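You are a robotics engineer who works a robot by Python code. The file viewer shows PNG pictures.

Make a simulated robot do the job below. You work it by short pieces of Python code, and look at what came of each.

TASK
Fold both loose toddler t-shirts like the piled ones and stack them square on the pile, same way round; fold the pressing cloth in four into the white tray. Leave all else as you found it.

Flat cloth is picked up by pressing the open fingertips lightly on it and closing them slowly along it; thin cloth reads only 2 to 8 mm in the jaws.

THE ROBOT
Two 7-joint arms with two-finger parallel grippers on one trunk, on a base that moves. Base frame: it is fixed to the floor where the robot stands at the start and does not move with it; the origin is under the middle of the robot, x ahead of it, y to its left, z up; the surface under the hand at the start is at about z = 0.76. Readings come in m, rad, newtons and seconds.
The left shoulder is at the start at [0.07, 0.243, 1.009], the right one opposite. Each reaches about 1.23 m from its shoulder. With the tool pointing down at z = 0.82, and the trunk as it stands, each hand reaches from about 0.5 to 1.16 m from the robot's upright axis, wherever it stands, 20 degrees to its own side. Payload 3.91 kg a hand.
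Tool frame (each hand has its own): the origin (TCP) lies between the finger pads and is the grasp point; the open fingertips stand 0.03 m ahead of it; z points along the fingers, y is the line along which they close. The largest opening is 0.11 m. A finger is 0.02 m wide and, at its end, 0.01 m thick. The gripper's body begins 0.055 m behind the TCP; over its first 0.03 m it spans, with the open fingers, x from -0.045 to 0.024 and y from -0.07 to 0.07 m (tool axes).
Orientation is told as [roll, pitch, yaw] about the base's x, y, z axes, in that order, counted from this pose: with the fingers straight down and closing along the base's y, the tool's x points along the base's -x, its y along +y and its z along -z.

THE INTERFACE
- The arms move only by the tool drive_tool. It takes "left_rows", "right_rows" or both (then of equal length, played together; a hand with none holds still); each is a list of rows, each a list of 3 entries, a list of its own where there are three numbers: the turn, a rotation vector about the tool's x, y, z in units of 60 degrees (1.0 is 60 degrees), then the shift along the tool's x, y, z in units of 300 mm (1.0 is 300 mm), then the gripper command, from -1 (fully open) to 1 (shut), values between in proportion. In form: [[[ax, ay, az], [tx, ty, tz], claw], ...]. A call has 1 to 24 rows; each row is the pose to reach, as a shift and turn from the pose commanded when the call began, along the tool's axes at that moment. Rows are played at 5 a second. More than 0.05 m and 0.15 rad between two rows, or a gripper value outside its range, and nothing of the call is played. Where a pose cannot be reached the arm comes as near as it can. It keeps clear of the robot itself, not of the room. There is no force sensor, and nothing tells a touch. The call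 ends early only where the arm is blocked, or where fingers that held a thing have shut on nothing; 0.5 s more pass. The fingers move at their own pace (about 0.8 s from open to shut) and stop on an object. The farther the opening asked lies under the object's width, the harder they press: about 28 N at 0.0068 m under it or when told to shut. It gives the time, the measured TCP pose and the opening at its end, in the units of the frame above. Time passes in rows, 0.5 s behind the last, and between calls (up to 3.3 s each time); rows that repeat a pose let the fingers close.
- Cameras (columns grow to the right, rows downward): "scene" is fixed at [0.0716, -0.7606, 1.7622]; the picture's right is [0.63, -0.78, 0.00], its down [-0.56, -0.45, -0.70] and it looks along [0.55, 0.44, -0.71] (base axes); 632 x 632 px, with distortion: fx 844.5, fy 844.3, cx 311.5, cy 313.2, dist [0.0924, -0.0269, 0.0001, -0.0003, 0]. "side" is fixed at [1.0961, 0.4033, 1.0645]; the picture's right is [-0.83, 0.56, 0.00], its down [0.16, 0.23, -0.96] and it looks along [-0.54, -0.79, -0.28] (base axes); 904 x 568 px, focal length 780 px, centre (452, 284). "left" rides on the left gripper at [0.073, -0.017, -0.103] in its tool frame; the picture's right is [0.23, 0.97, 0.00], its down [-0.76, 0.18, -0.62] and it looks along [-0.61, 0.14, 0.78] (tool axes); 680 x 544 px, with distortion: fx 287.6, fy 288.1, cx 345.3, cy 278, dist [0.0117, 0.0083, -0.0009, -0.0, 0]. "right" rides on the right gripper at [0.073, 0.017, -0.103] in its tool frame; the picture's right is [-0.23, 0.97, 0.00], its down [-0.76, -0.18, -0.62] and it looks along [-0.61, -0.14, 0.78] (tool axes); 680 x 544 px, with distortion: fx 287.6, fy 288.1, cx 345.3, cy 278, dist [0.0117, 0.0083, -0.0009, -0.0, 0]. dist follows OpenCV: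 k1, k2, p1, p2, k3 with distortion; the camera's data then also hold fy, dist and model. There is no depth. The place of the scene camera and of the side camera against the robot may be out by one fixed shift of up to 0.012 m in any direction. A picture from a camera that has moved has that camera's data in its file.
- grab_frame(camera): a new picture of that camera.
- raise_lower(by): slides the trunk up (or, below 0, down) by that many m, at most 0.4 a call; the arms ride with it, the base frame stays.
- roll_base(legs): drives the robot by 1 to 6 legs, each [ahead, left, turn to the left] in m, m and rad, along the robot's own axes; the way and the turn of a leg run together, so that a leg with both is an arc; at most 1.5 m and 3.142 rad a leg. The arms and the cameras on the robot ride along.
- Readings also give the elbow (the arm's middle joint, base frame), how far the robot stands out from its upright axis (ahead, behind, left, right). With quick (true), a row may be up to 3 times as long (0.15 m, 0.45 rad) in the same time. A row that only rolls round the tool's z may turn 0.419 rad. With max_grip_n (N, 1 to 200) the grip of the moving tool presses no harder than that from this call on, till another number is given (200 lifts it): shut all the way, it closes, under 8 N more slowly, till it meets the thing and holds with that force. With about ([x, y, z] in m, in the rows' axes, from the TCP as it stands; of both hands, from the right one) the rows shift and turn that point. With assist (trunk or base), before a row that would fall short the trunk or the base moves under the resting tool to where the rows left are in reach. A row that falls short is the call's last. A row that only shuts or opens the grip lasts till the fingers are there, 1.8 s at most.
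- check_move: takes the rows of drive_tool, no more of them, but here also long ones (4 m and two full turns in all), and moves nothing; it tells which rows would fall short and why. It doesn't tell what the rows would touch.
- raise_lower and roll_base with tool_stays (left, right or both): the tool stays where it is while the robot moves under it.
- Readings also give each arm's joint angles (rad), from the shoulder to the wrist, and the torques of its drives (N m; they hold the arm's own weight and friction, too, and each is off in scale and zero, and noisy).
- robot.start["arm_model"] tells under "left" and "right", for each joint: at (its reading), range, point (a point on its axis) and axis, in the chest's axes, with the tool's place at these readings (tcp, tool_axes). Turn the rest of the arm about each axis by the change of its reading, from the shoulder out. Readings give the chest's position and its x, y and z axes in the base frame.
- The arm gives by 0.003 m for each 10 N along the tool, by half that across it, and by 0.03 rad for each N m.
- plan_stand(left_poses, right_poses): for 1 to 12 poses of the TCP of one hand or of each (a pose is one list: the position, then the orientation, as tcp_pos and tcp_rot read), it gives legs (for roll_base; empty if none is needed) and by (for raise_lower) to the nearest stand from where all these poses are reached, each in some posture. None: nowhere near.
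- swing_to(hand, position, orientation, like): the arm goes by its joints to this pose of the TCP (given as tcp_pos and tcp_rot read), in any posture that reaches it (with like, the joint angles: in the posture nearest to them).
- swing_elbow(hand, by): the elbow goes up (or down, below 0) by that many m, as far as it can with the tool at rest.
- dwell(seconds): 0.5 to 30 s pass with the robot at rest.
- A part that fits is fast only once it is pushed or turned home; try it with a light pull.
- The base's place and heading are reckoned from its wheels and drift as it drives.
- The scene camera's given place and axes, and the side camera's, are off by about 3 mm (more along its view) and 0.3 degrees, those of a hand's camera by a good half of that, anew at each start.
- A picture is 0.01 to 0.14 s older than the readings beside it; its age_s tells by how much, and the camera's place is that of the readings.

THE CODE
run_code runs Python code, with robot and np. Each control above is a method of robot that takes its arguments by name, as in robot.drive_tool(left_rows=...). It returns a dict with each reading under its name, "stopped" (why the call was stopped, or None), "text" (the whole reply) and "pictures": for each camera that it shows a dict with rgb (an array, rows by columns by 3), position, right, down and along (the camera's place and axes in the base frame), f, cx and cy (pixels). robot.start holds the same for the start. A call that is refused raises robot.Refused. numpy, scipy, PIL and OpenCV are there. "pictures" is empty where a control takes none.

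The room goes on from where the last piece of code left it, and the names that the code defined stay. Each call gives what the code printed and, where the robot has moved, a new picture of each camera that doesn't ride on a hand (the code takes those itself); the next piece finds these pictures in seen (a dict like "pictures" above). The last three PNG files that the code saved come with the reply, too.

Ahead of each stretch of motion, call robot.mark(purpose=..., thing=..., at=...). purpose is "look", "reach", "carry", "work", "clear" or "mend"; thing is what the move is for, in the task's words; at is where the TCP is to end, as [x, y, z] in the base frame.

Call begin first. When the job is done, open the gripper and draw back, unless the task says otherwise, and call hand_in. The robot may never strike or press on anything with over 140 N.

Request:
begin()

```text
The code runs in /workdir/runs/start0.
time_s: 0.0
left_tcp_pos: [0.7886, 0.071, 0.9941]
left_tcp_rot: [0.0, 0.002, 0.002]
left_opening: 0.11
left_joint angles: [1.812, 0.572, -1.555, 1.679, 1.784, -1.688, 1.122]
left_joint torques: [50.91, -3.82, 16.6, -0.67, -0.3, 0.11, 0.17]
left_elbow: [0.531, 0.504, 1.123]
right_tcp_pos: [0.6699, -0.6242, 0.9303]
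right_tcp_rot: [0.0, 0.002, 0.0]
right_opening: 0.11
right_joint angles: [1.925, 1.405, -1.745, 1.785, 1.658, -1.724, 0.38]
right_joint torques: [28.95, -13.72, 17.46, -0.41, 0.31, -0.09, 0.0]
right_elbow: [0.19, -0.77, 1.046]
trunk travel left (down, up): [-0.454, 0.486]
robot x, y, heading: [-0.0029, 0.0014, -0.002]
stands out: [0.85, 0.27, 0.58, 0.85]
chest position: [0.0089, -0.0032, 1.0084]
chest axes: [[1.0, 0.0002, -0.0088], [-0.0002, 1.0, 0.0031], [0.0088, -0.0031, 1.0]]
at 0 s; pictures: scene, side
```

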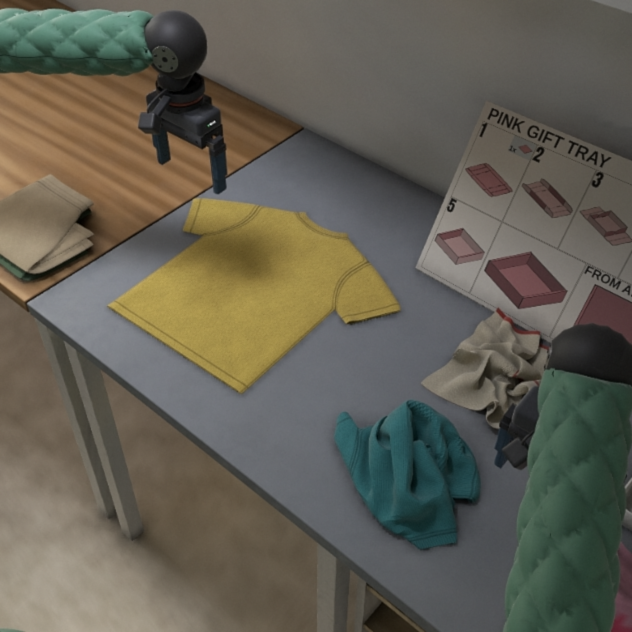

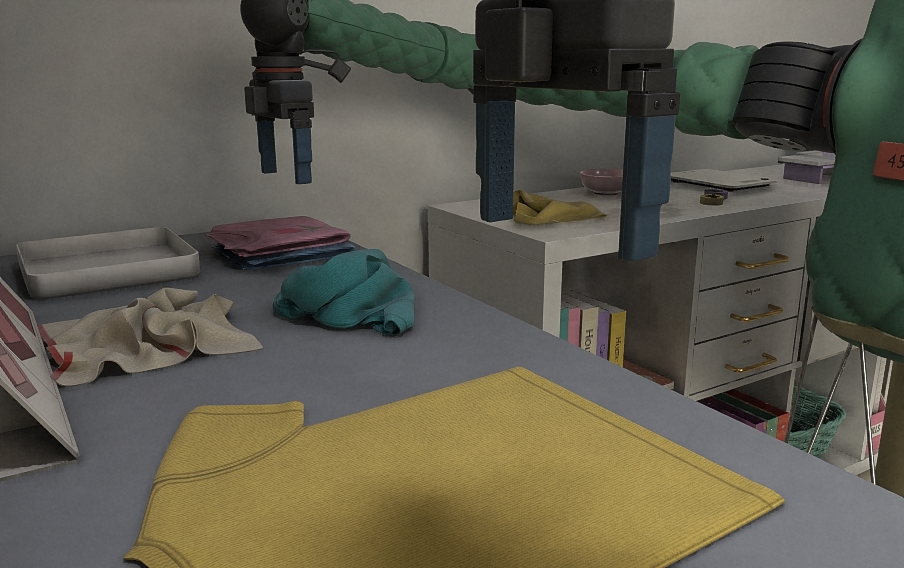

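```python
import numpy as np, cv2
from PIL import Image
print(robot.start.keys())
print(robot.start['arm_model'])
P={}
for c in ['scene','side','left','right']:
    r=robot.grab_frame(camera=c)
    p=r['pictures'][c]; P[c]=p
    print(c,{k:v for k,v in p.items() if k!='rgb'})
def save(img,name,s=1):
    im=Image.fromarray(img)
    if s!=1: im=im.resize((int(im.width*s),int(im.height*s)),Image.LANCZOS)
    im.save(name)
save(P['left']['rgb'],'l.png',1.6);save(P['right']['rgb'],'r.png',1.6);save(P['scene']['rgb'],'s.png',2)
```

```text
dict_keys(['stopped', 'text', 'time_s', 'left_tcp_pos', 'left_tcp_rot', 'left_opening', 'left_joint angles', 'left_joint torques', 'left_elbow', 'right_tcp_pos', 'right_tcp_rot', 'right_opening', 'right_joint angles', 'right_joint torques', 'right_elbow', 'trunk travel left (down, up)', 'robot x, y, heading', 'stands out', 'chest position', 'chest axes', 'pictures', 'arm_model'])
{'left': {'at': [1.81095, 0.57212, -1.55491, 1.67848, 1.7832, -1.68738, 1.12207], 'range': [[-1.15192, 2.96706], [-0.40143, 2.56563], [-2.56563, 2.56563], [0.03491, 2.51327], [-2.86234, 2.86234], [-2.00713, 2.00713], [-3.00197, 3.00197]], 'point': [[0.0611, 0.159, 0.0008], [0.0611, 0.2457, 0.0005], [0.1933, 0.3336, 0.0338], [0.5211, 0.5077, 0.1173], [0.622, 0.3816, 0.146], [0.768, 0.0782, 0.1896], [0.7689, 0.0779, 0.1346]], 'axis': [[0.0, -1.0, 0.0031], [-0.2464, 0.0031, 0.9692], [-0.8148, -0.5421, -0.2055], [0.2547, -0.0164, -0.9669], [-0.4301, 0.8936, -0.1284], [-0.9003, -0.4351, -0.0118], [-0.0159, 0.0059, 0.9999]], 'slides': [False, False, False, False, False, False, False], 'tcp': [0.771, 0.0771, -0.0004], 'tool_axes': [[-0.9999, -0.0014, -0.0159], [-0.0013, 1.0, -0.0059], [0.0159, -0.0059, -0.9999]]}, 'right': {'at': [1.92457, 1.40551, -1.74481, 1.78512, 1.65841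, -1.72404, 0.38101], 'range': [[-1.15192, 2.96706], [-0.40143, 2.56563], [-2.56563, 2.56563], [0.03491, 2.51327], [-2.86234, 2.86234], [-2.00713, 2.00713], [-3.00197, 3.00197]], 'point': [[0.0611, -0.1527, 0.0018], [0.0611, -0.2393, 0.002], [0.0861, -0.3993, 0.012], [0.1803, -0.7666, 0.042], [0.3396, -0.7422, 0.0721], [0.6502, -0.6171, 0.1281], [0.6511, -0.6175, 0.0731]], 'axis': [[0.0, -1.0, 0.0031], [0.3547, -0.003, -0.935], [0.1537, -0.9862, 0.0615], [-0.1897, 0.0316, 0.9813], [0.9149, 0.3685, 0.165], [0.3717, -0.9283, 0.0125], [0.0162, -0.0069, -0.9998]], 'slides': [False, False, False, False, False, False, False], 'tcp': [0.6533, -0.6185, -0.0619], 'tool_axes': [[-0.9999, -0.0001, -0.0162], [0.0001, 1.0, -0.0069], [0.0162, -0.0069, -0.9998]]}}
scene {'position': array([ 0.0716, -0.7606,  1.7622]), 'right': array([ 0.6275, -0.7786,  0.    ]), 'down': array([-0.5561, -0.4482, -0.7   ]), 'along': array([ 0.545 ,  0.4392, -0.7142]), 'f': 844.5, 'cx': 311.5, 'cy': 313.2, 'fy': 844.3, 'dist': array([ 0.0924, -0.0269,  0.0001, -0.0003,  0.    ]), 'model': 'radial', 'age_s': 0.034}
side {'position': array([1.0961, 0.4033, 1.0645]), 'right': array([-0.8251,  0.565 ,  0.    ]), 'down': array([ 0.1603,  0.234 , -0.9589]), 'along': array([-0.5418, -0.7912, -0.2837]), 'f': 780.3, 'cx': 452.0, 'cy': 284.0, 'age_s': 0.023}
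left {'position': array([0.7159, 0.054 , 1.0979]), 'right': array([-0.2291,  0.9734,  0.002 ]), 'down': array([0.7628, 0.1783, 0.6216]), 'along': array([ 0.6047,  0.144 , -0.7833]), 'f': 287.6, 'cx': 345.3, 'cy': 278.0, 'fy': 288.1, 'dist': array([ 0.0117,  0.0083, -0.0009, -0.    ,  0.    ]), 'model': 'radial', 'age_s': 0.033}
right {'position': array([ 0.5978, -0.606 ,  1.0332]), 'right': array([0.2265, 0.974 , 0.    ]), 'down': array([ 0.7629, -0.1773,  0.6217]), 'along': array([ 0.6056, -0.1408, -0.7833]), 'f': 287.6, 'cx': 345.3, 'cy': 278.0, 'fy': 288.1, 'dist': array([ 0.0117,  0.0083, -0.0009, -0.    ,  0.    ]), 'model': 'radial', 'age_s': 0.027}
at 0 s; pictures: l.png, r.png, s.png
```

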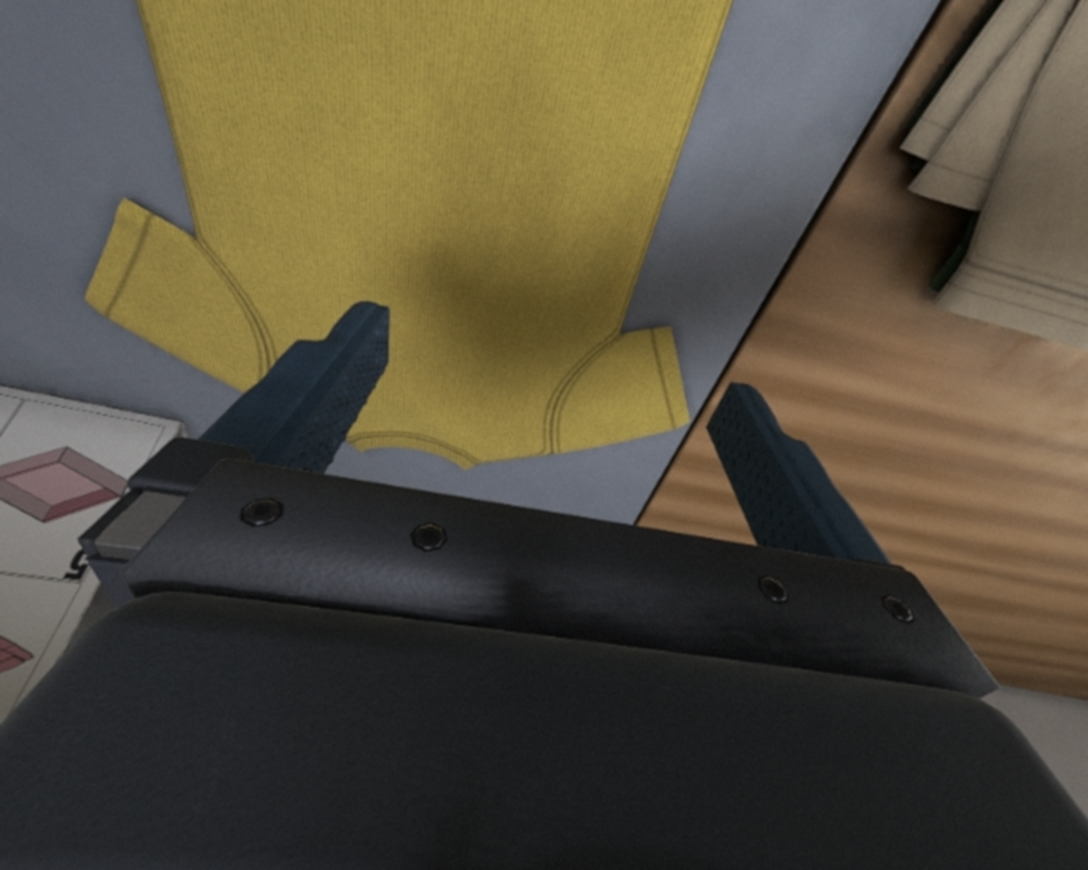

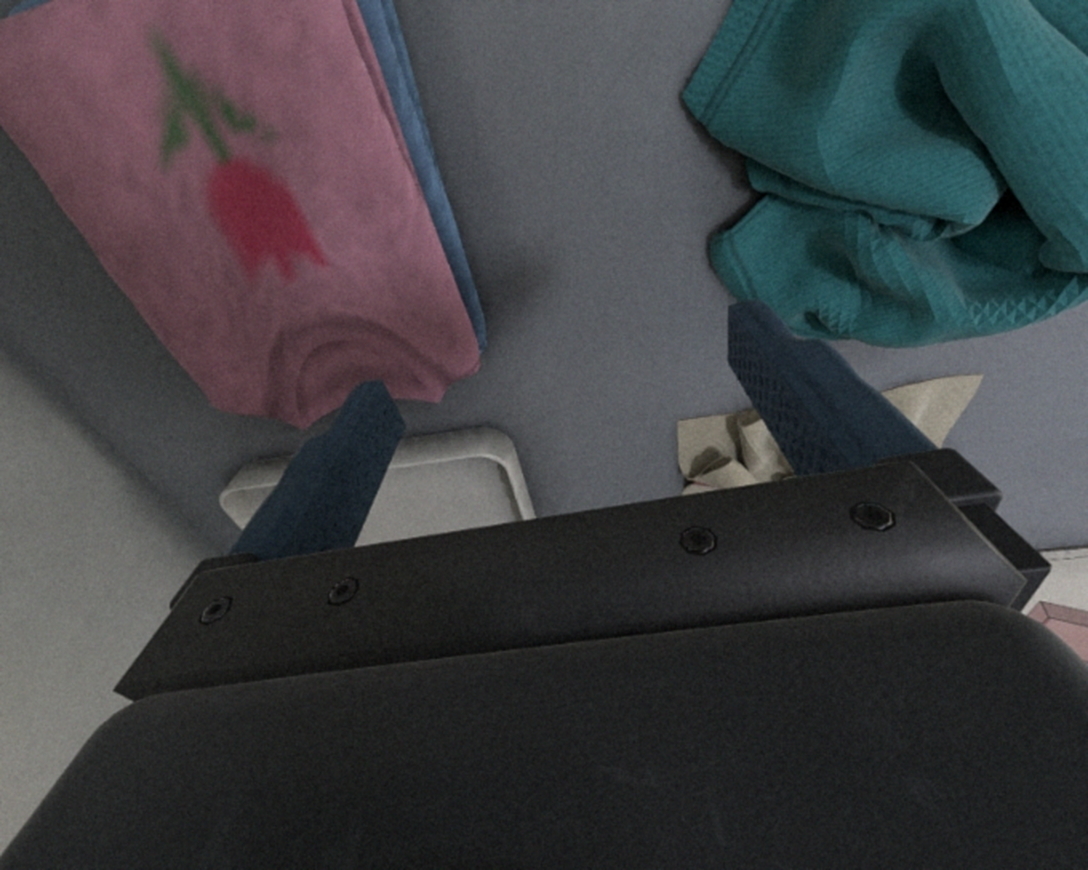

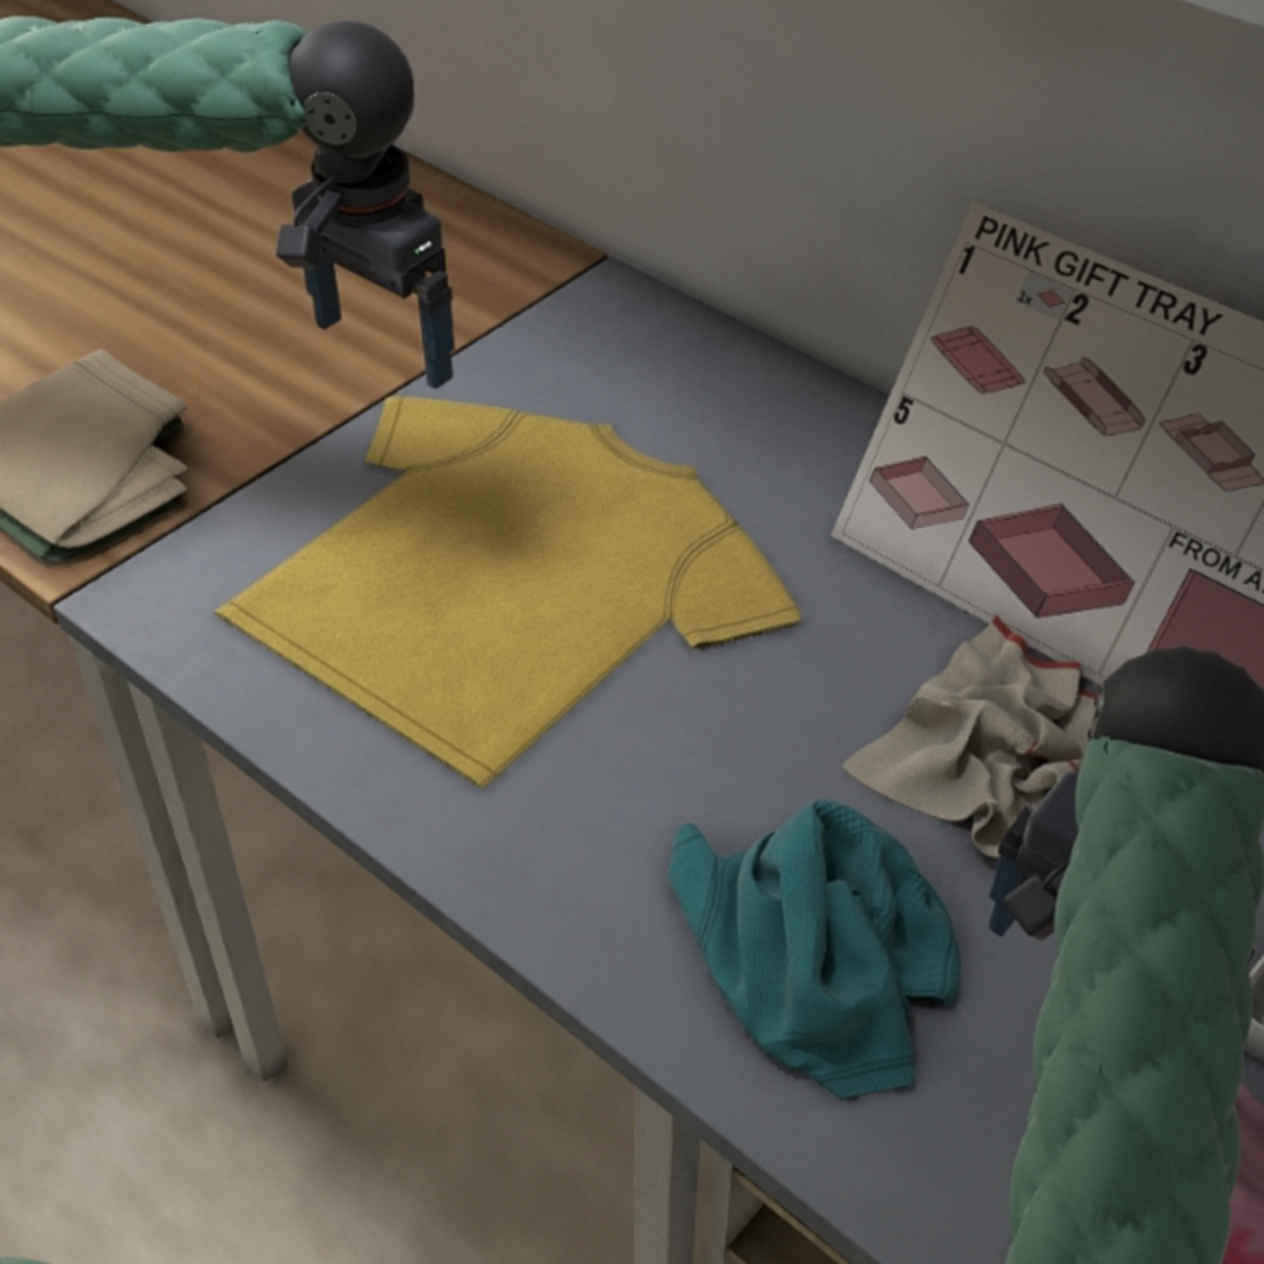

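```python
from PIL import ImageDraw
def proj(p,X):
    X=np.asarray(X,float); d=X-p['position']
    z=d@p['along']; x=(d@p['right'])/z; y=(d@p['down'])/z
    if 'dist' in p:
        k1,k2,p1,p2,k3=p['dist']; r2=x*x+y*y; f=1+k1*r2+k2*r2**2+k3*r2**3
        x,y=x*f+2*p1*x*y+p2*(r2+2*x*x), y*f+p1*(r2+2*y*y)+2*p2*x*y
    u=p['cx']+p['f']*x; v=p['cy']+p.get('fy',p['f'])*y
    u=np.where(z>0.01,u,-1e4); v=np.where(z>0.01,v,-1e4)
    return np.stack([u,v],-1)
def ray(p,u,v):
    K=np.array([[p['f'],0,p['cx']],[0,p.get('fy',p['f']),p['cy']],[0,0,1]])
    q=cv2.undistortPoints(np.array([[[u,v]]],float),K,np.array(p.get('dist',np.zeros(5)),float))[0,0]
    d=p['along']+q[0]*p['right']+q[1]*p['down']; return d/np.linalg.norm(d)
def onz(p,u,v,z=0.76):
    d=ray(p,u,v); return p['position']+d*(z-p['position'][2])/d[2]
def tri(obs):
    A=np.zeros((3,3));b=np.zeros(3)
    for p,u,v in obs:
        d=ray(p,u,v); M=np.eye(3)-np.outer(d,d); A+=M; b+=M@p['position']
    X=np.linalg.solve(A,b)
    return X,[float(np.linalg.norm(np.cross(X-p['position'],ray(p,u,v)))) for p,u,v in obs]
def ortho(p,xr=(0.35,1.2),yr=(-1.0,0.45),z=0.76,s=1000,grid=0.1,gain=1.0,name=None,pts=None):
    # up = +x, left = +y
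    xs=np.arange(xr[1],xr[0],-1/s); ys=np.arange(yr[1],yr[0],-1/s)
    Xg,Yg=np.meshgrid(xs,ys,indexing='ij')
    uv=proj(p,np.stack([Xg,Yg,np.full_like(Xg,z)],-1)).astype(np.float32)
    im=cv2.remap(p['rgb'],uv[...,0],uv[...,1],cv2.INTER_CUBIC)
    im=np.clip(im.astype(float)*gain,0,255).astype(np.uint8)
    I=Image.fromarray(im); D=ImageDraw.Draw(I,'RGBA')
    if grid:
        for x in np.arange(np.ceil(xr[0]/grid)*grid,xr[1],grid):
            r=(xr[1]-x)*s; D.line([(0,r),(I.width,r)],fill=(255,255,255,60)); D.text((2,r+1),'%.2f'%x,fill=(255,255,0,255))
        for y in np.arange(np.ceil(yr[0]/grid)*grid,yr[1],grid):
            c=(yr[1]-y)*s; D.line([(c,0),(c,I.height)],fill=(255,255,255,60)); D.text((c+2,2),'%.2f'%y,fill=(255,255,0,255))
    if pts is not None:
        for q in pts:
            r=(xr[1]-q[0])*s; c=(yr[1]-q[1])*s; D.ellipse([c-3,r-3,c+3,r+3],outline=(255,0,0,255))
    if name: I.save(name)
    return I
P0=dict(P)
ortho(P['scene'],name='o1.png',gain=1.3); ortho(P['side'],name='o2.png',gain=1.3)
ortho(P['right'],xr=(0.4,1.15),yr=(-1.05,-0.25),name='o3.png',gain=1.3,s=1300)
```

```text
at 0 s; pictures: o1.png, o2.png, o3.png
```

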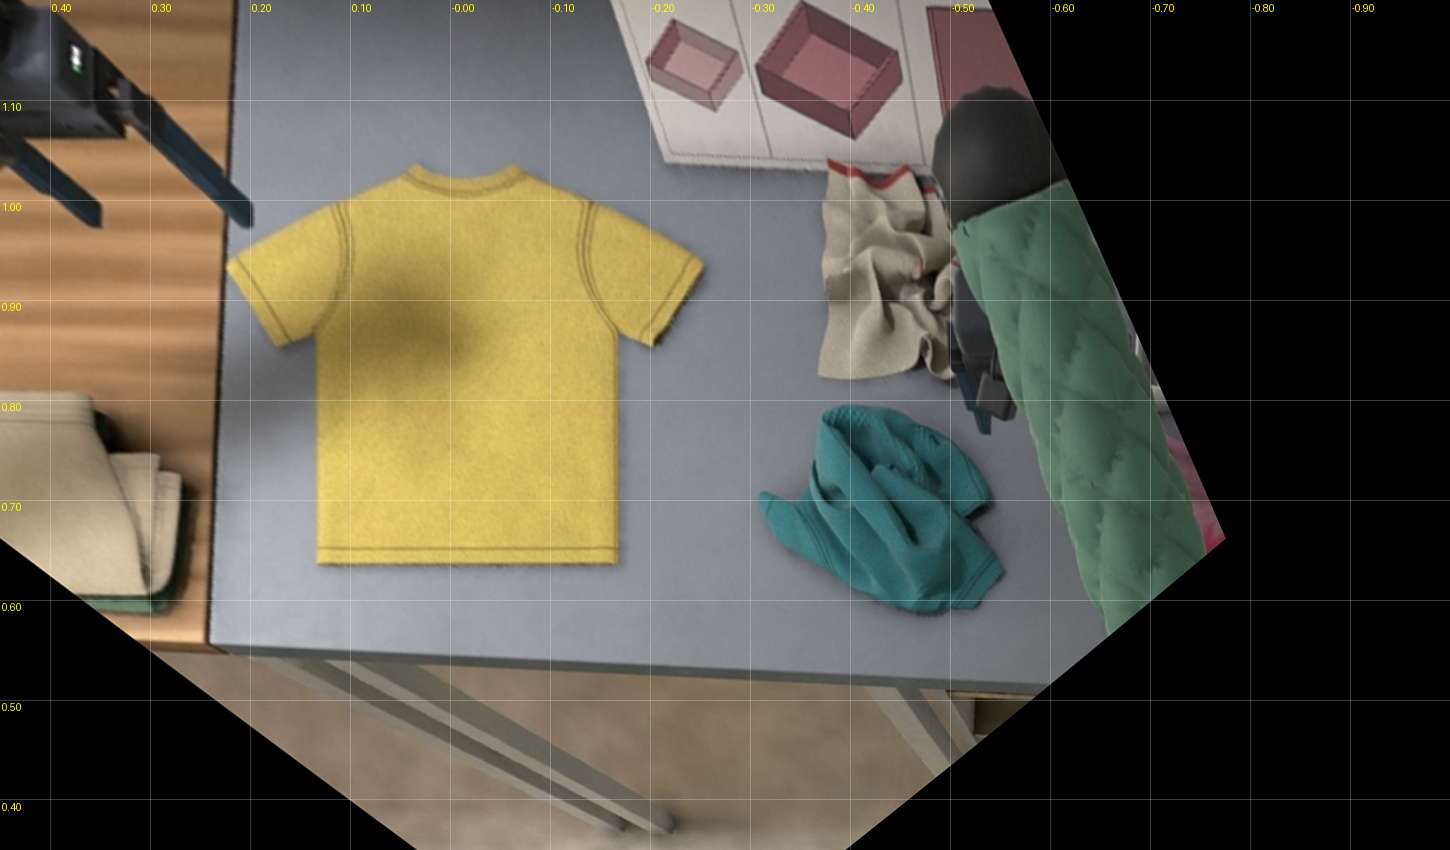

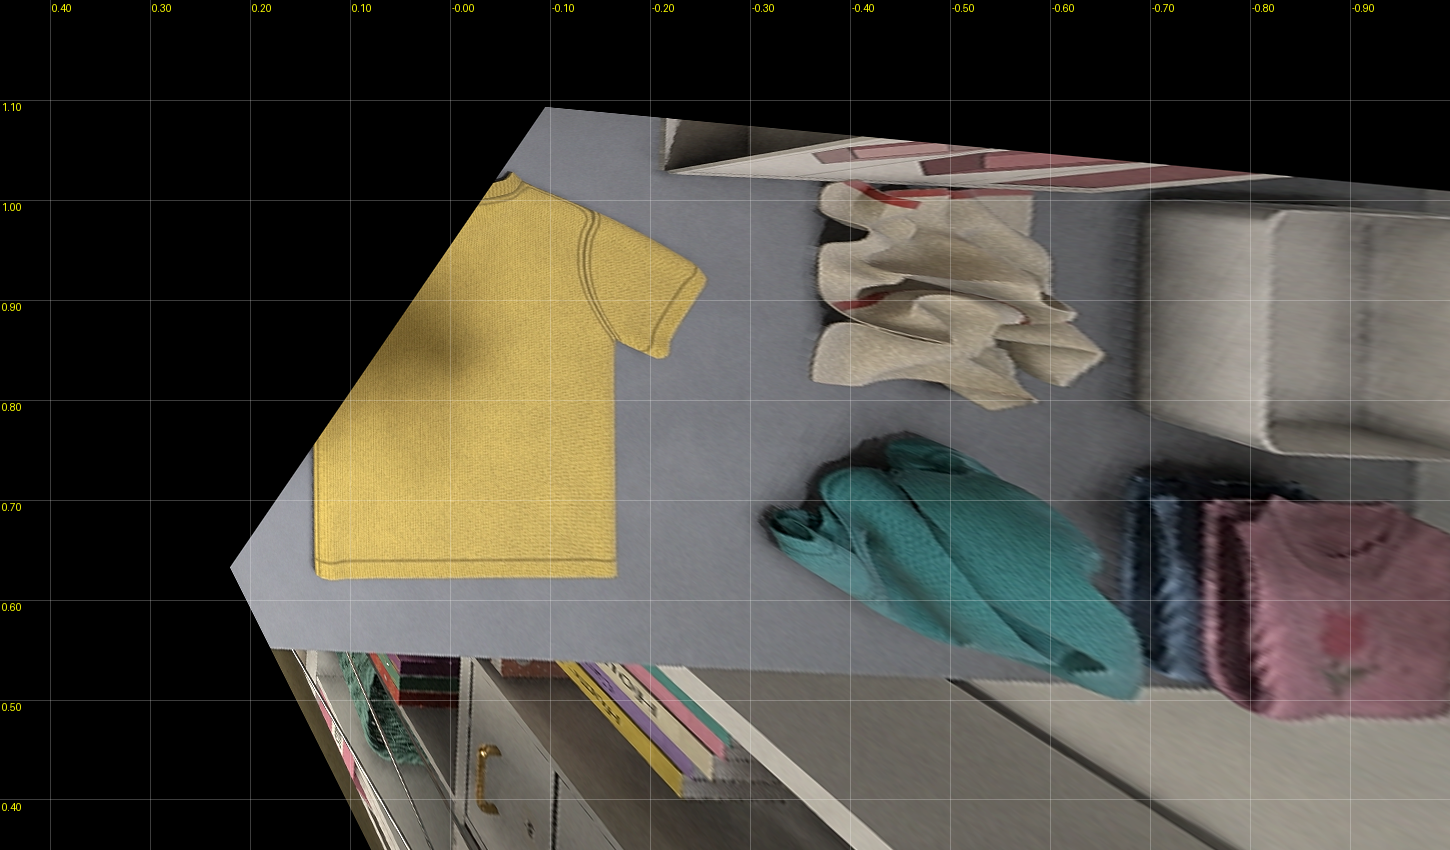

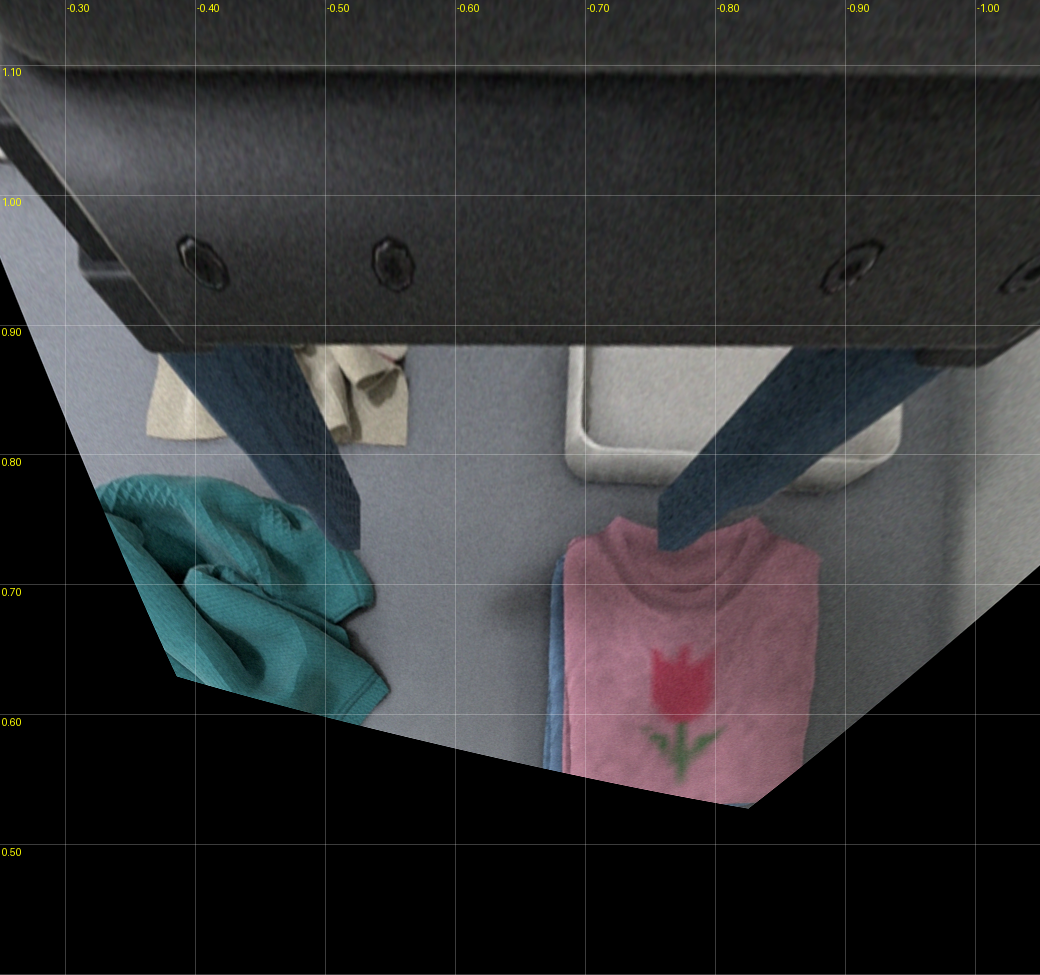

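```python
def crop(p,box,name,s=4,gain=1.0):
    im=np.clip(p['rgb'].astype(float)*gain,0,255).astype(np.uint8)
    I=Image.fromarray(im).crop(box); I=I.resize((int(I.width*s),int(I.height*s)),Image.LANCZOS); I.save(name)
ims=[robot.grab_frame(camera='side')['pictures']['side']['rgb'].astype(float) for i in range(6)]
ps=dict(P['side']); ps['rgb']=np.mean(ims,0).astype(np.uint8)
crop(ps,(195,200,375,285),'c1.png',8,1.8)
crop(ps,(0,200,440,400),'c2.png',3.3,1.5)
ortho(P['left'],xr=(0.55,1.15),yr=(-0.35,0.35),name='o3.png',gain=1.2,s=1600,grid=0.05)
```

```text
at 0 s; pictures: c1.png, c2.png, o3.png
```

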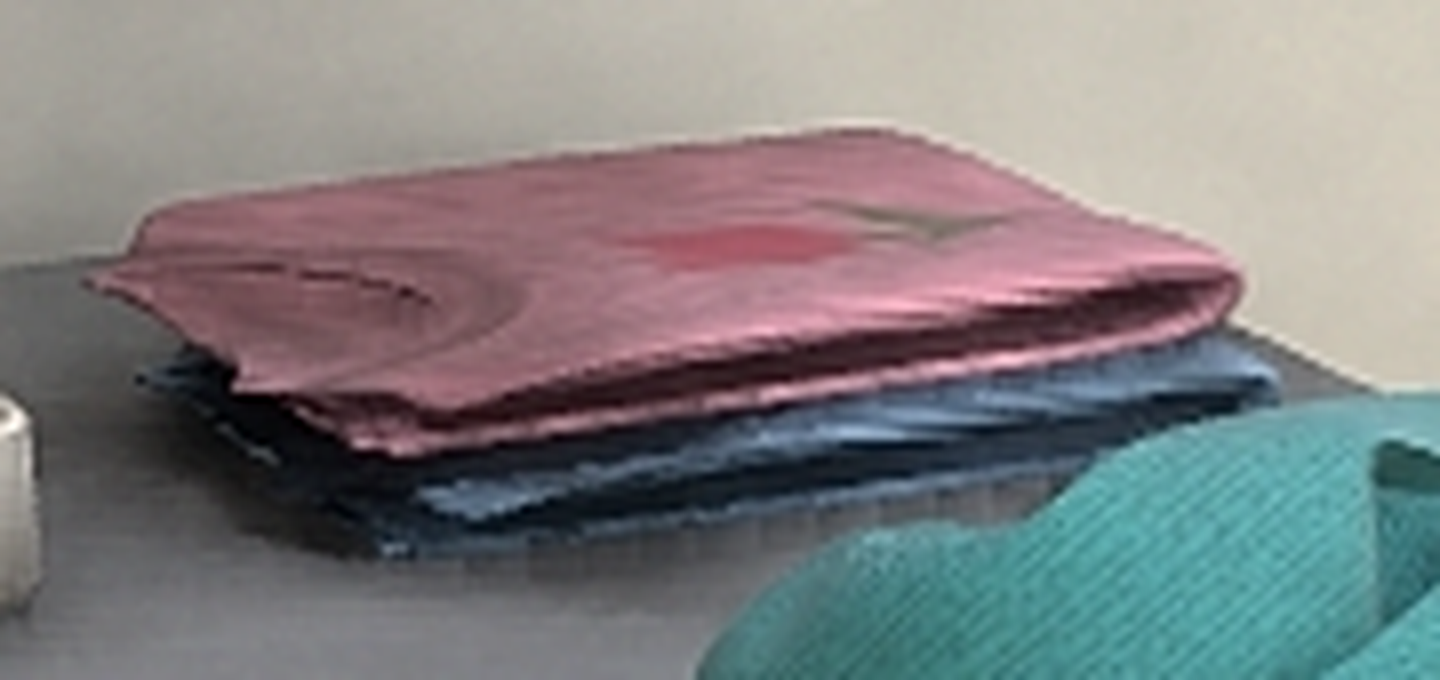

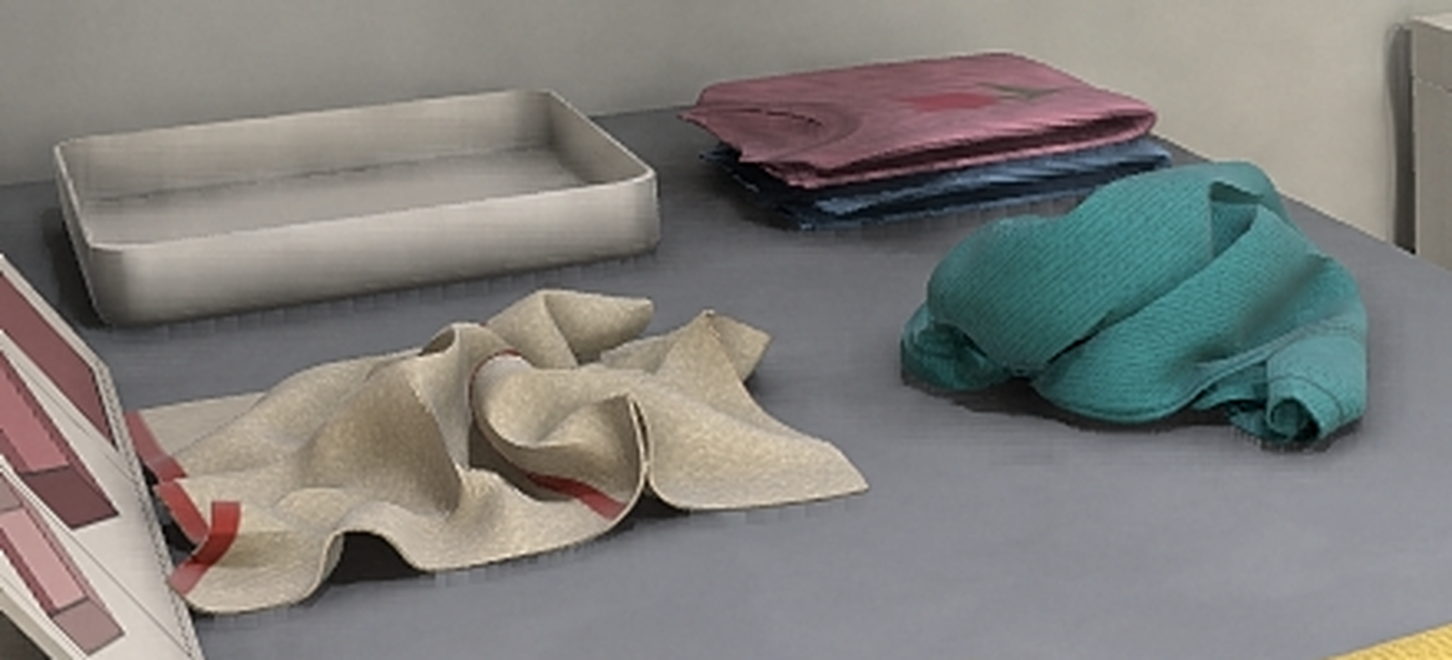

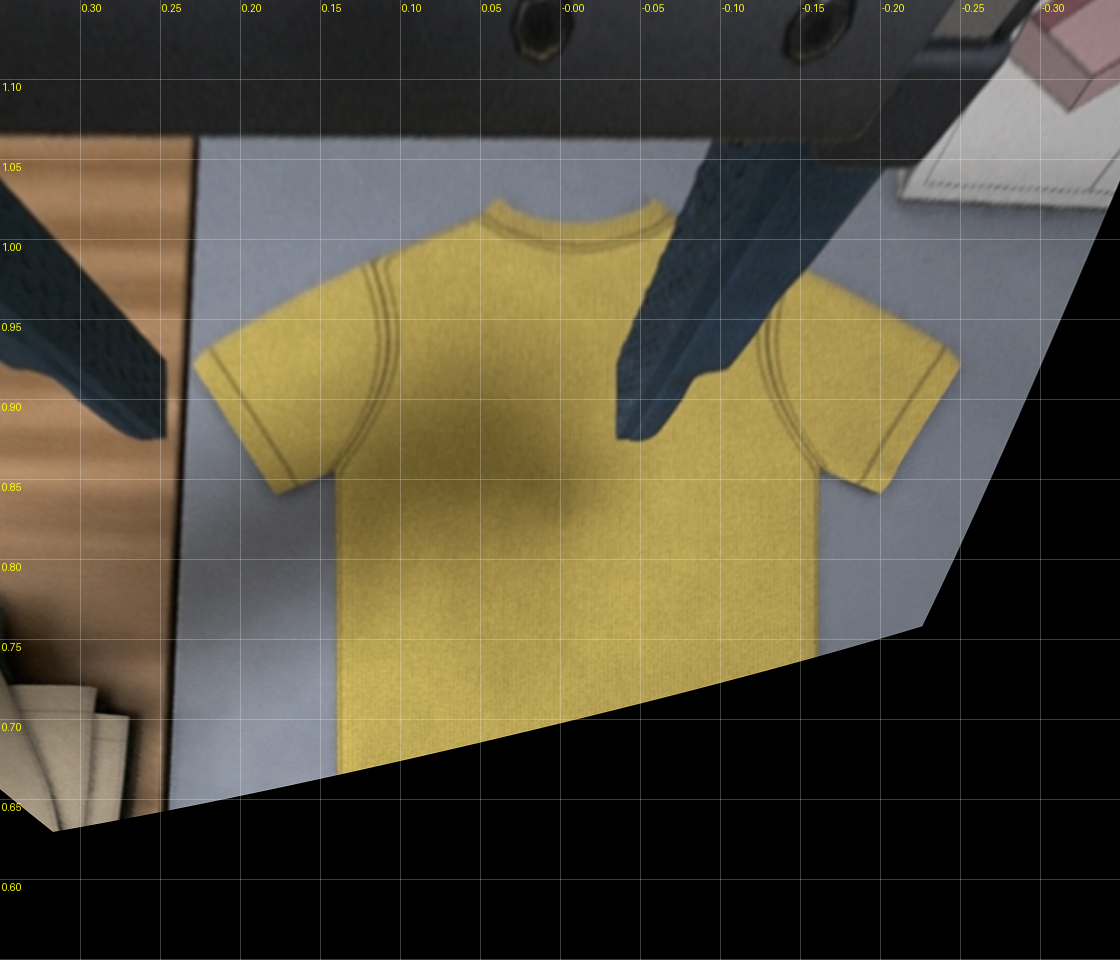

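```python
def avg(c,n=5):
    ps_=[robot.grab_frame(camera=c)['pictures'][c] for i in range(n)]
    p=dict(ps_[0]); p['rgb']=np.mean([q['rgb'].astype(float) for q in ps_],0).astype(np.uint8); return p
L=P0['left'];Rr=P0['right'];S=P0['scene'];Sd=P0['side']
# yellow corners
def back(p,x,y,z=0.76): return proj(p,[x,y,z])
pts={'cuffR_top':[(L,86/1.6,299/1.6),(S,801/2,621/2),(Sd,197,405.5)],
     'cuffR_low':[(L,124/1.6,197/1.6),(S,694/2,646/2),(Sd,303,402)],
     'armpitR':[(L,196/1.6,235/1.6),(S,668/2,619/2),(Sd,304,427)],
     'cuffL_top':[(L,689/1.6,424/1.6),(S,386/2,397/2)],
     'cuffL_low':[(L,671/1.6,326/1.6),(S,366/2,461/2)],
     'hemR':[(S,485/2,786/2),(Sd,520,366.5)],
     'hemL':[(S,215/2,611/2),(Sd,784,502)],
     'pinkcollarL':[(Rr,441/1.6,402/1.6),(Sd,195+235/8,200+390/8)],
     'pinkcollarR':[(Rr,303/1.6,429/1.6),(Sd,195+82/8,200+283/8)],
     'tulipbase':[(Rr,229/1.6,162/1.6),(Sd,195+860/8,200+240/8)],
     'clothcorner':[(Rr,983/1.6,375/1.6),(Sd,868/3.3,200+489/3.3),(S,843/2,767/2)],
     }
for k,o in pts.items():
    X,e=tri(o); print(k,X.round(4),np.round(e,4))
    if len(o)==3: X,e=tri(o[-2:]); print('    fixed only',X.round(4),np.round(e,4))
for nm,(u,v) in {'desk corner near':(546,243),'desk back':(428,207),'desk far':(826,198),'desk lower':(690,395)}.items():
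    print(nm,[onz(Sd,u,v,z).round(3) for z in (0.76,0.72,0.6)])
pr=avg('right')
ortho(pr,xr=(0.5,0.85),yr=(-0.95,-0.6),z=0.797,name='o3.png',gain=1.5,s=2500,grid=0.05)
ortho(ps,xr=(0.45,1.1),yr=(-1.05,-0.6),z=0.797,name='o2.png',gain=1.5,s=1600,grid=0.05)
```

```text
cuffR_top [ 0.9262 -0.2544  0.7607] [0.005  0.0066 0.0032]
    fixed only [ 0.9264 -0.2565  0.7632] [0.0044 0.0044]
cuffR_low [ 0.8455 -0.2034  0.7627] [0.0058 0.0071 0.0024]
    fixed only [ 0.8468 -0.2053  0.765 ] [0.0044 0.0044]
armpitR [ 0.8606 -0.1664  0.7586] [0.0051 0.0062 0.0014]
    fixed only [ 0.8625 -0.1672  0.7604] [0.0037 0.0037]
cuffL_top [0.9363 0.2346 0.7502] [0.0048 0.0048]
cuffL_low [0.8466 0.1744 0.7614] [0.0071 0.0071]
hemR [ 0.6319 -0.1658  0.7618] [0.0071 0.0071]
hemL [0.6344 0.1347 0.7614] [0.004 0.004]
pinkcollarL [ 0.7395 -0.7122  0.7865] [0.0009 0.0009]
pinkcollarR [ 0.7377 -0.8076  0.7885] [0.0007 0.0007]
tulipbase [ 0.596  -0.7553  0.7893] [0.0005 0.0005]
clothcorner [ 0.8193 -0.3661  0.76  ] [0.0048 0.0026 0.0066]
    fixed only [ 0.8208 -0.3687  0.759 ] [0.0042 0.0042]
desk corner near [array([ 0.248, -0.557,  0.76 ]), array([ 0.137, -0.683,  0.72 ]), array([-0.197, -1.061,  0.6  ])]
desk back [array([ 0.239, -0.936,  0.76 ]), array([ 0.126, -1.112,  0.72 ]), array([-0.211, -1.64 ,  0.6  ])]
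desk far [array([-0.537, -0.531,  0.76 ]), array([-0.752, -0.654,  0.72 ]), array([-1.396, -1.022,  0.6  ])]
desk lower [array([ 0.538, -0.021,  0.76 ]), array([ 0.464, -0.077,  0.72 ]), array([ 0.244, -0.244,  0.6  ])]
at 0 s; pictures: o3.png, o2.png
```

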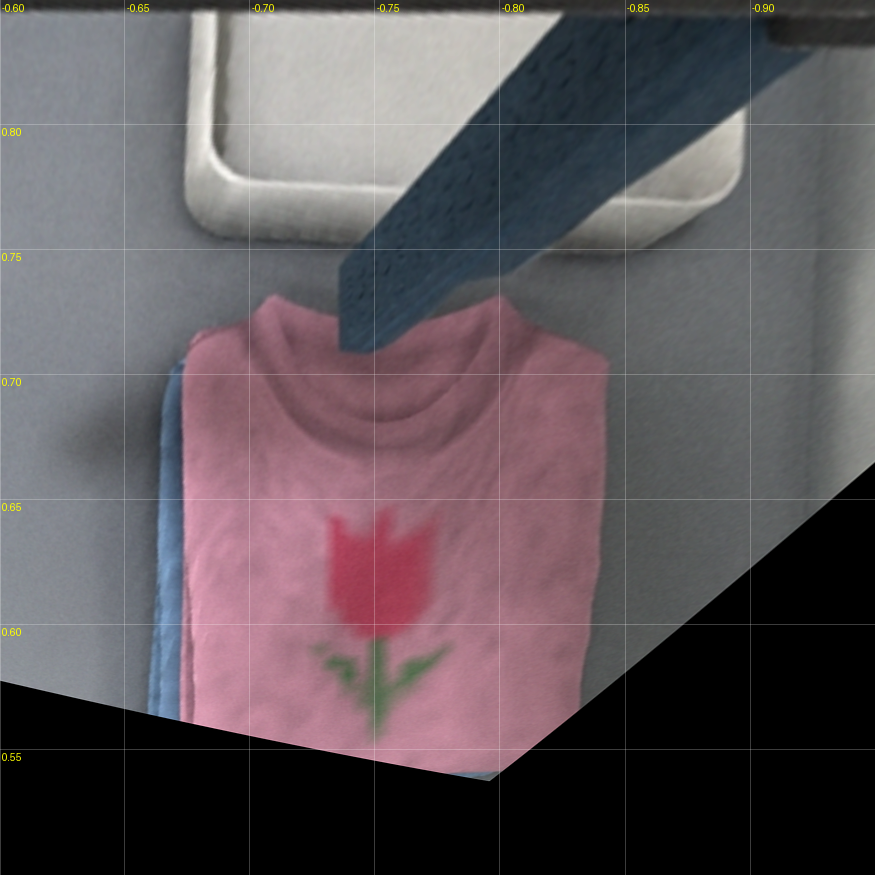

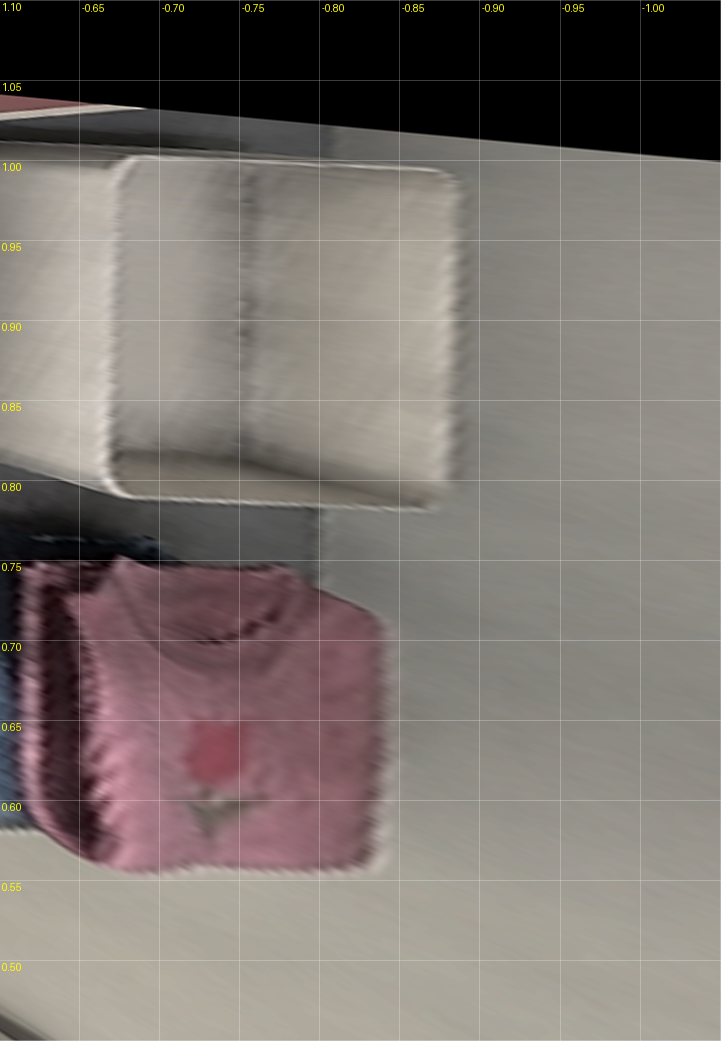

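```python
from scipy.spatial.transform import Rotation as Rot, Slerp
from scipy.interpolate import PchipInterpolator, CubicSpline
R0=np.diag([-1.,1,-1]); D=np.pi/180
def rpy2R(r): return Rot.from_euler('xyz',r).as_matrix()@R0
def R2rpy(R): return Rot.from_matrix(R@R0.T).as_euler('xyz')
def ori(yaw=0,lean=0,leandir=0):
    # yaw (deg) of the tool; body leans by lean deg toward the horizontal direction leandir (deg, base)
    ax=np.array([-np.sin(leandir*D),np.cos(leandir*D),0])
    return Rot.from_rotvec(ax*lean*D).as_matrix()@Rot.from_euler('z',yaw*D).as_matrix()@R0
ST=dict(robot.start); H=('left','right')
CMD={h:[np.array(ST[h+'_tcp_pos'],float),rpy2R(ST[h+'_tcp_rot']),0.11] for h in H}
def resync(hs=H):
    for h in hs: CMD[h][0]=np.array(ST[h+'_tcp_pos'],float); CMD[h][1]=rpy2R(ST[h+'_tcp_rot'])
def K(tip,R,w): # key by the fingertip centre
    return (np.array(tip,float)-0.03*R[:,2],R,w)
def tipof(k): return k[0]+0.03*k[1][:,2]
def torows(h,poses,start=None):
    p0,Rr0,_=start or CMD[h]; out=[]
    for p,R,w in poses:
        rv=Rot.from_matrix(Rr0.T@R).as_rotvec()/(60*D); t=Rr0.T@(p-p0)/0.3
        out.append([rv.tolist(),t.tolist(),float(np.clip(1-w/0.055,-1,1))])
    return out
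def spline(start,keys,ns):
    # keys reached after ns[i] more rows; smooth through the keys (fingertip path)
    ks=[tuple(start)]+list(keys); t=np.concatenate([[0],np.cumsum(ns)]).astype(float)
    tp=np.array([tipof(k) for k in ks]); ws=np.array([k[2] for k in ks])
    tt=np.arange(1,int(t[-1])+1)
    f=PchipInterpolator(t,tp) if len(ks)>2 else (lambda q: np.array([np.interp(q,t,tp[:,i]) for i in range(3)]).T)
    Rs=Slerp(t,Rot.from_matrix(np.array([k[1] for k in ks])))(tt).as_matrix()
    return [K(a,R,w) for a,R,w in zip(f(tt),Rs,np.interp(tt,t,ws))]
def steps(start,poses):
    ks=[tuple(start)]+list(poses)
    return (max(np.linalg.norm(a[0]-b[0]) for a,b in zip(ks,ks[1:])), max(Rot.from_matrix(a[1].T@b[1]).magnitude() for a,b in zip(ks,ks[1:])))
def show(r):
    print('t',r.get('time_s'),'stopped:',r['stopped'])
    for h in H:
        p=np.array(r[h+'_tcp_pos']);R=rpy2R(r[h+'_tcp_rot'])
        print(h,'tip',(p+0.03*R[:,2]).round(4),'err mm',((p-CMD[h][0])*1000).round(1),'rot err',Rot.from_matrix(R@CMD[h][1].T).as_rotvec().round(3),'open',r[h+'_opening'],'elbow',r[h+'_elbow'])
        print('    q',r[h+'_joint angles'],'tau',r[h+'_joint torques'])
def drive(left=None,right=None,quiet=False,**kw):
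    global ST
    a={}; pl={'left':left,'right':right}
    n=max(len(v) for v in pl.values() if v)
    for h in H:
        if pl[h]:
            pl[h]=list(pl[h])+[pl[h][-1]]*(n-len(pl[h])); a[h+'_rows']=torows(h,pl[h])
    r=robot.drive_tool(**a,**kw); ST=r
    for h in H:
        if pl[h]: CMD[h]=list(pl[h][-1])
    if not quiet or r['stopped']: show(r)
    if r['stopped']: print(r['text'])
    return r
def check(left=None,right=None):
    a={}; pl={'left':left,'right':right}
    n=max(len(v) for v in pl.values() if v)
    for h in H:
        if pl[h]: a[h+'_rows']=torows(h,list(pl[h])+[pl[h][-1]]*(n-len(pl[h])))
    r=robot.check_move(**a); t=r['text']; print(t[:900]); return r
ZT=0.76
for near,far in (('left','right'),('right','left')):
    ks={near:[K([0.64,0.125,0.86],ori(),0.035),K([0.64,0.125,0.76],ori(),0.035),K([0.64,0.075,0.81],ori(0,20,-90),0),K([0.64,0.03,0.775],ori(0,40,-90),0)],
        far:[K([0.92,0.205,0.86],ori(),0.035),K([0.92,0.205,0.76],ori(),0.035),K([0.92,0.075,0.87],ori(0,20,-90),0),K([0.92,-0.05,0.775],ori(0,40,-90),0)]}
    print('near',near); r=check(**ks)
print(r.keys())
```

```text
near left
every row is in reach
near right
every row is in reach
dict_keys(['stopped', 'text', 'every row is in reach', 'pictures'])
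at 0 s; pictures: scene, side
```

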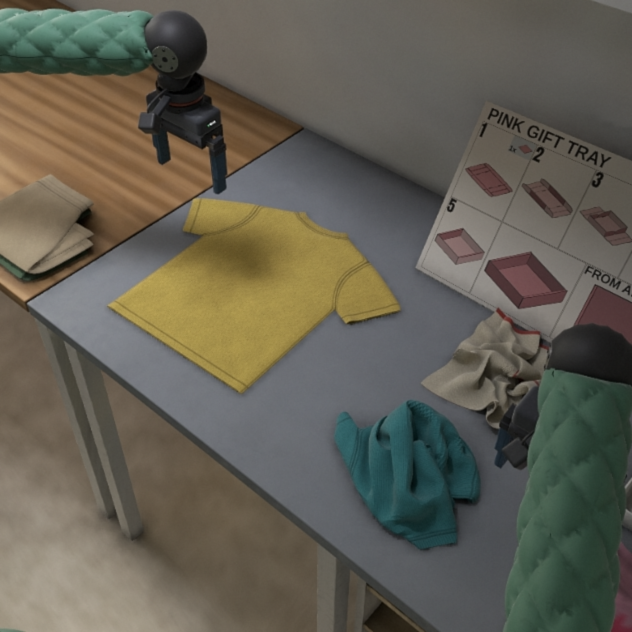

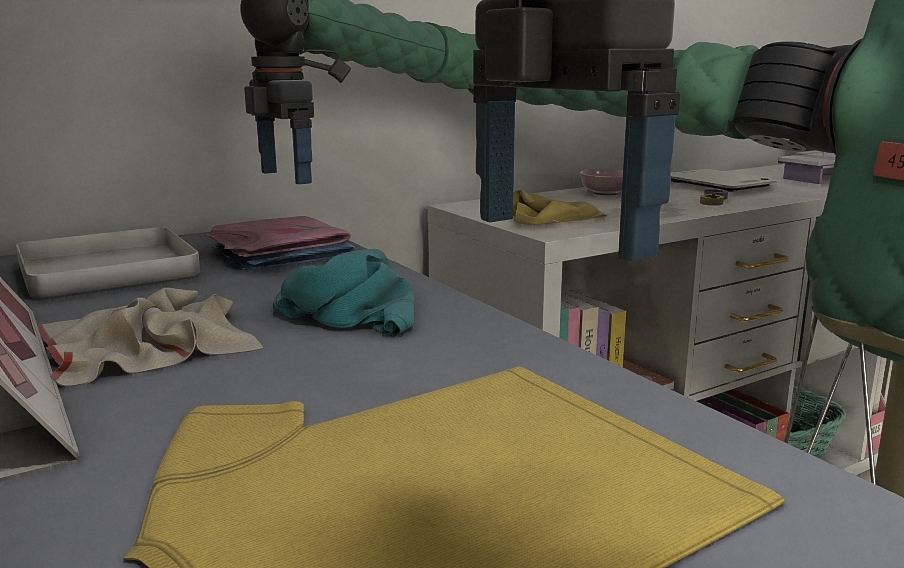

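```python
def grab(*cs):
    return [robot.grab_frame(camera=c)['pictures'][c] for c in cs]
l=spline(CMD['left'],[K([0.89,-0.16,0.87],ori(),0.05),K([0.918,-0.232,0.79],ori(),0.038)],[10,6])
r_=spline(CMD['right'],[K([0.645,-0.27,0.88],ori(),0.05),K([0.642,-0.147,0.79],ori(),0.035)],[10,6])
print(steps(CMD['left'],l),steps(CMD['right'],r_))
c=check(left=l,right=r_)
if c['every row is in reach']:
    robot.mark(purpose='reach',thing="yellow t-shirt's right sleeve and hem corner",at=l[-1][0].tolist())
    drive(left=l,right=r_)
    pl,pr=grab('left','right')
    save(pl['rgb'],'l.png',1.5);save(pr['rgb'],'r.png',1.5)
```

```text
(np.float64(0.03307510335679534), 0.00028284268890438953) (np.float64(0.044026508469299924), 0.0002000000000000003)
every row is in reach
at 0 s; pictures: scene, side
```

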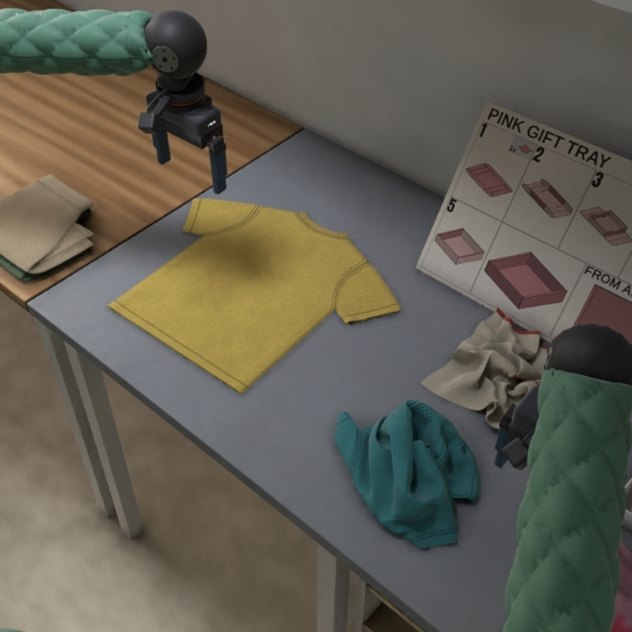

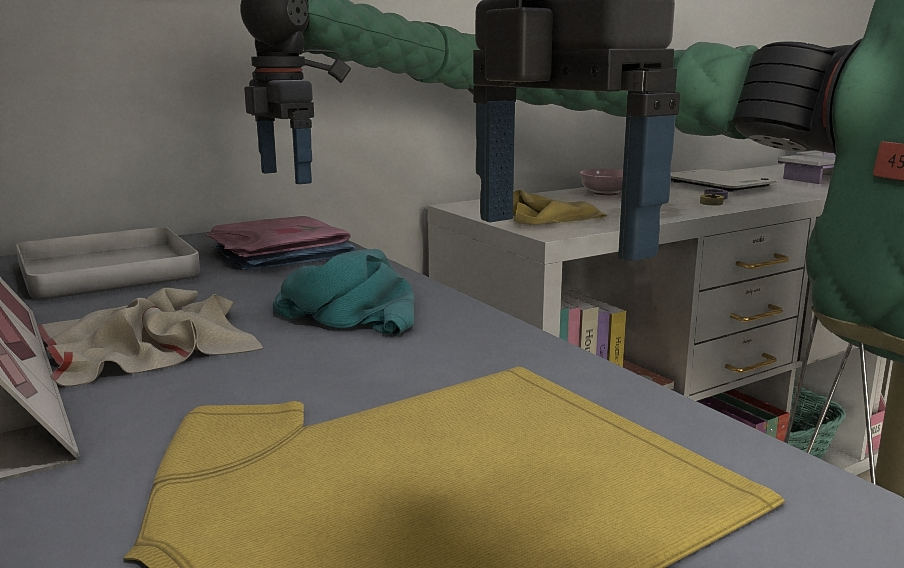

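```python
def ok(**k):
    return check(**k)['text'].strip().startswith('every row is in reach')
robot.mark(purpose='reach',thing="yellow t-shirt's right sleeve and hem corner",at=l[-1][0].tolist())
drive(left=l,right=r_)
pl,pr=grab('left','right')
save(pl['rgb'],'l.png',1.5);save(pr['rgb'],'r.png',1.5)
```

```text
t 4.5 stopped: None
left tip [ 0.9176 -0.2315  0.7916] err mm [-0.4  0.5  1.6] rot err [0.    0.    0.002] open 0.038 elbow [0.607, 0.173, 1.037]
    q [1.627, -0.061, -1.651, 0.946, 1.658, -1.527, 1.005] tau [58.92, 0.93, 13.59, 1.3, -0.5, 0.02, 0.17]
right tip [ 0.6414 -0.1466  0.7901] err mm [-0.5  0.4  0.1] rot err [ 0.     0.002 -0.004] open 0.0349 elbow [0.462, -0.611, 1.078]
    q [1.763, 0.813, -1.778, 2.131, 1.637, -1.445, 1.304] tau [43.53, -2.83, 16.29, -1.06, 0.44, -0.02, -0.11]
at 4 s; pictures: scene, side, l.png, r.png
```

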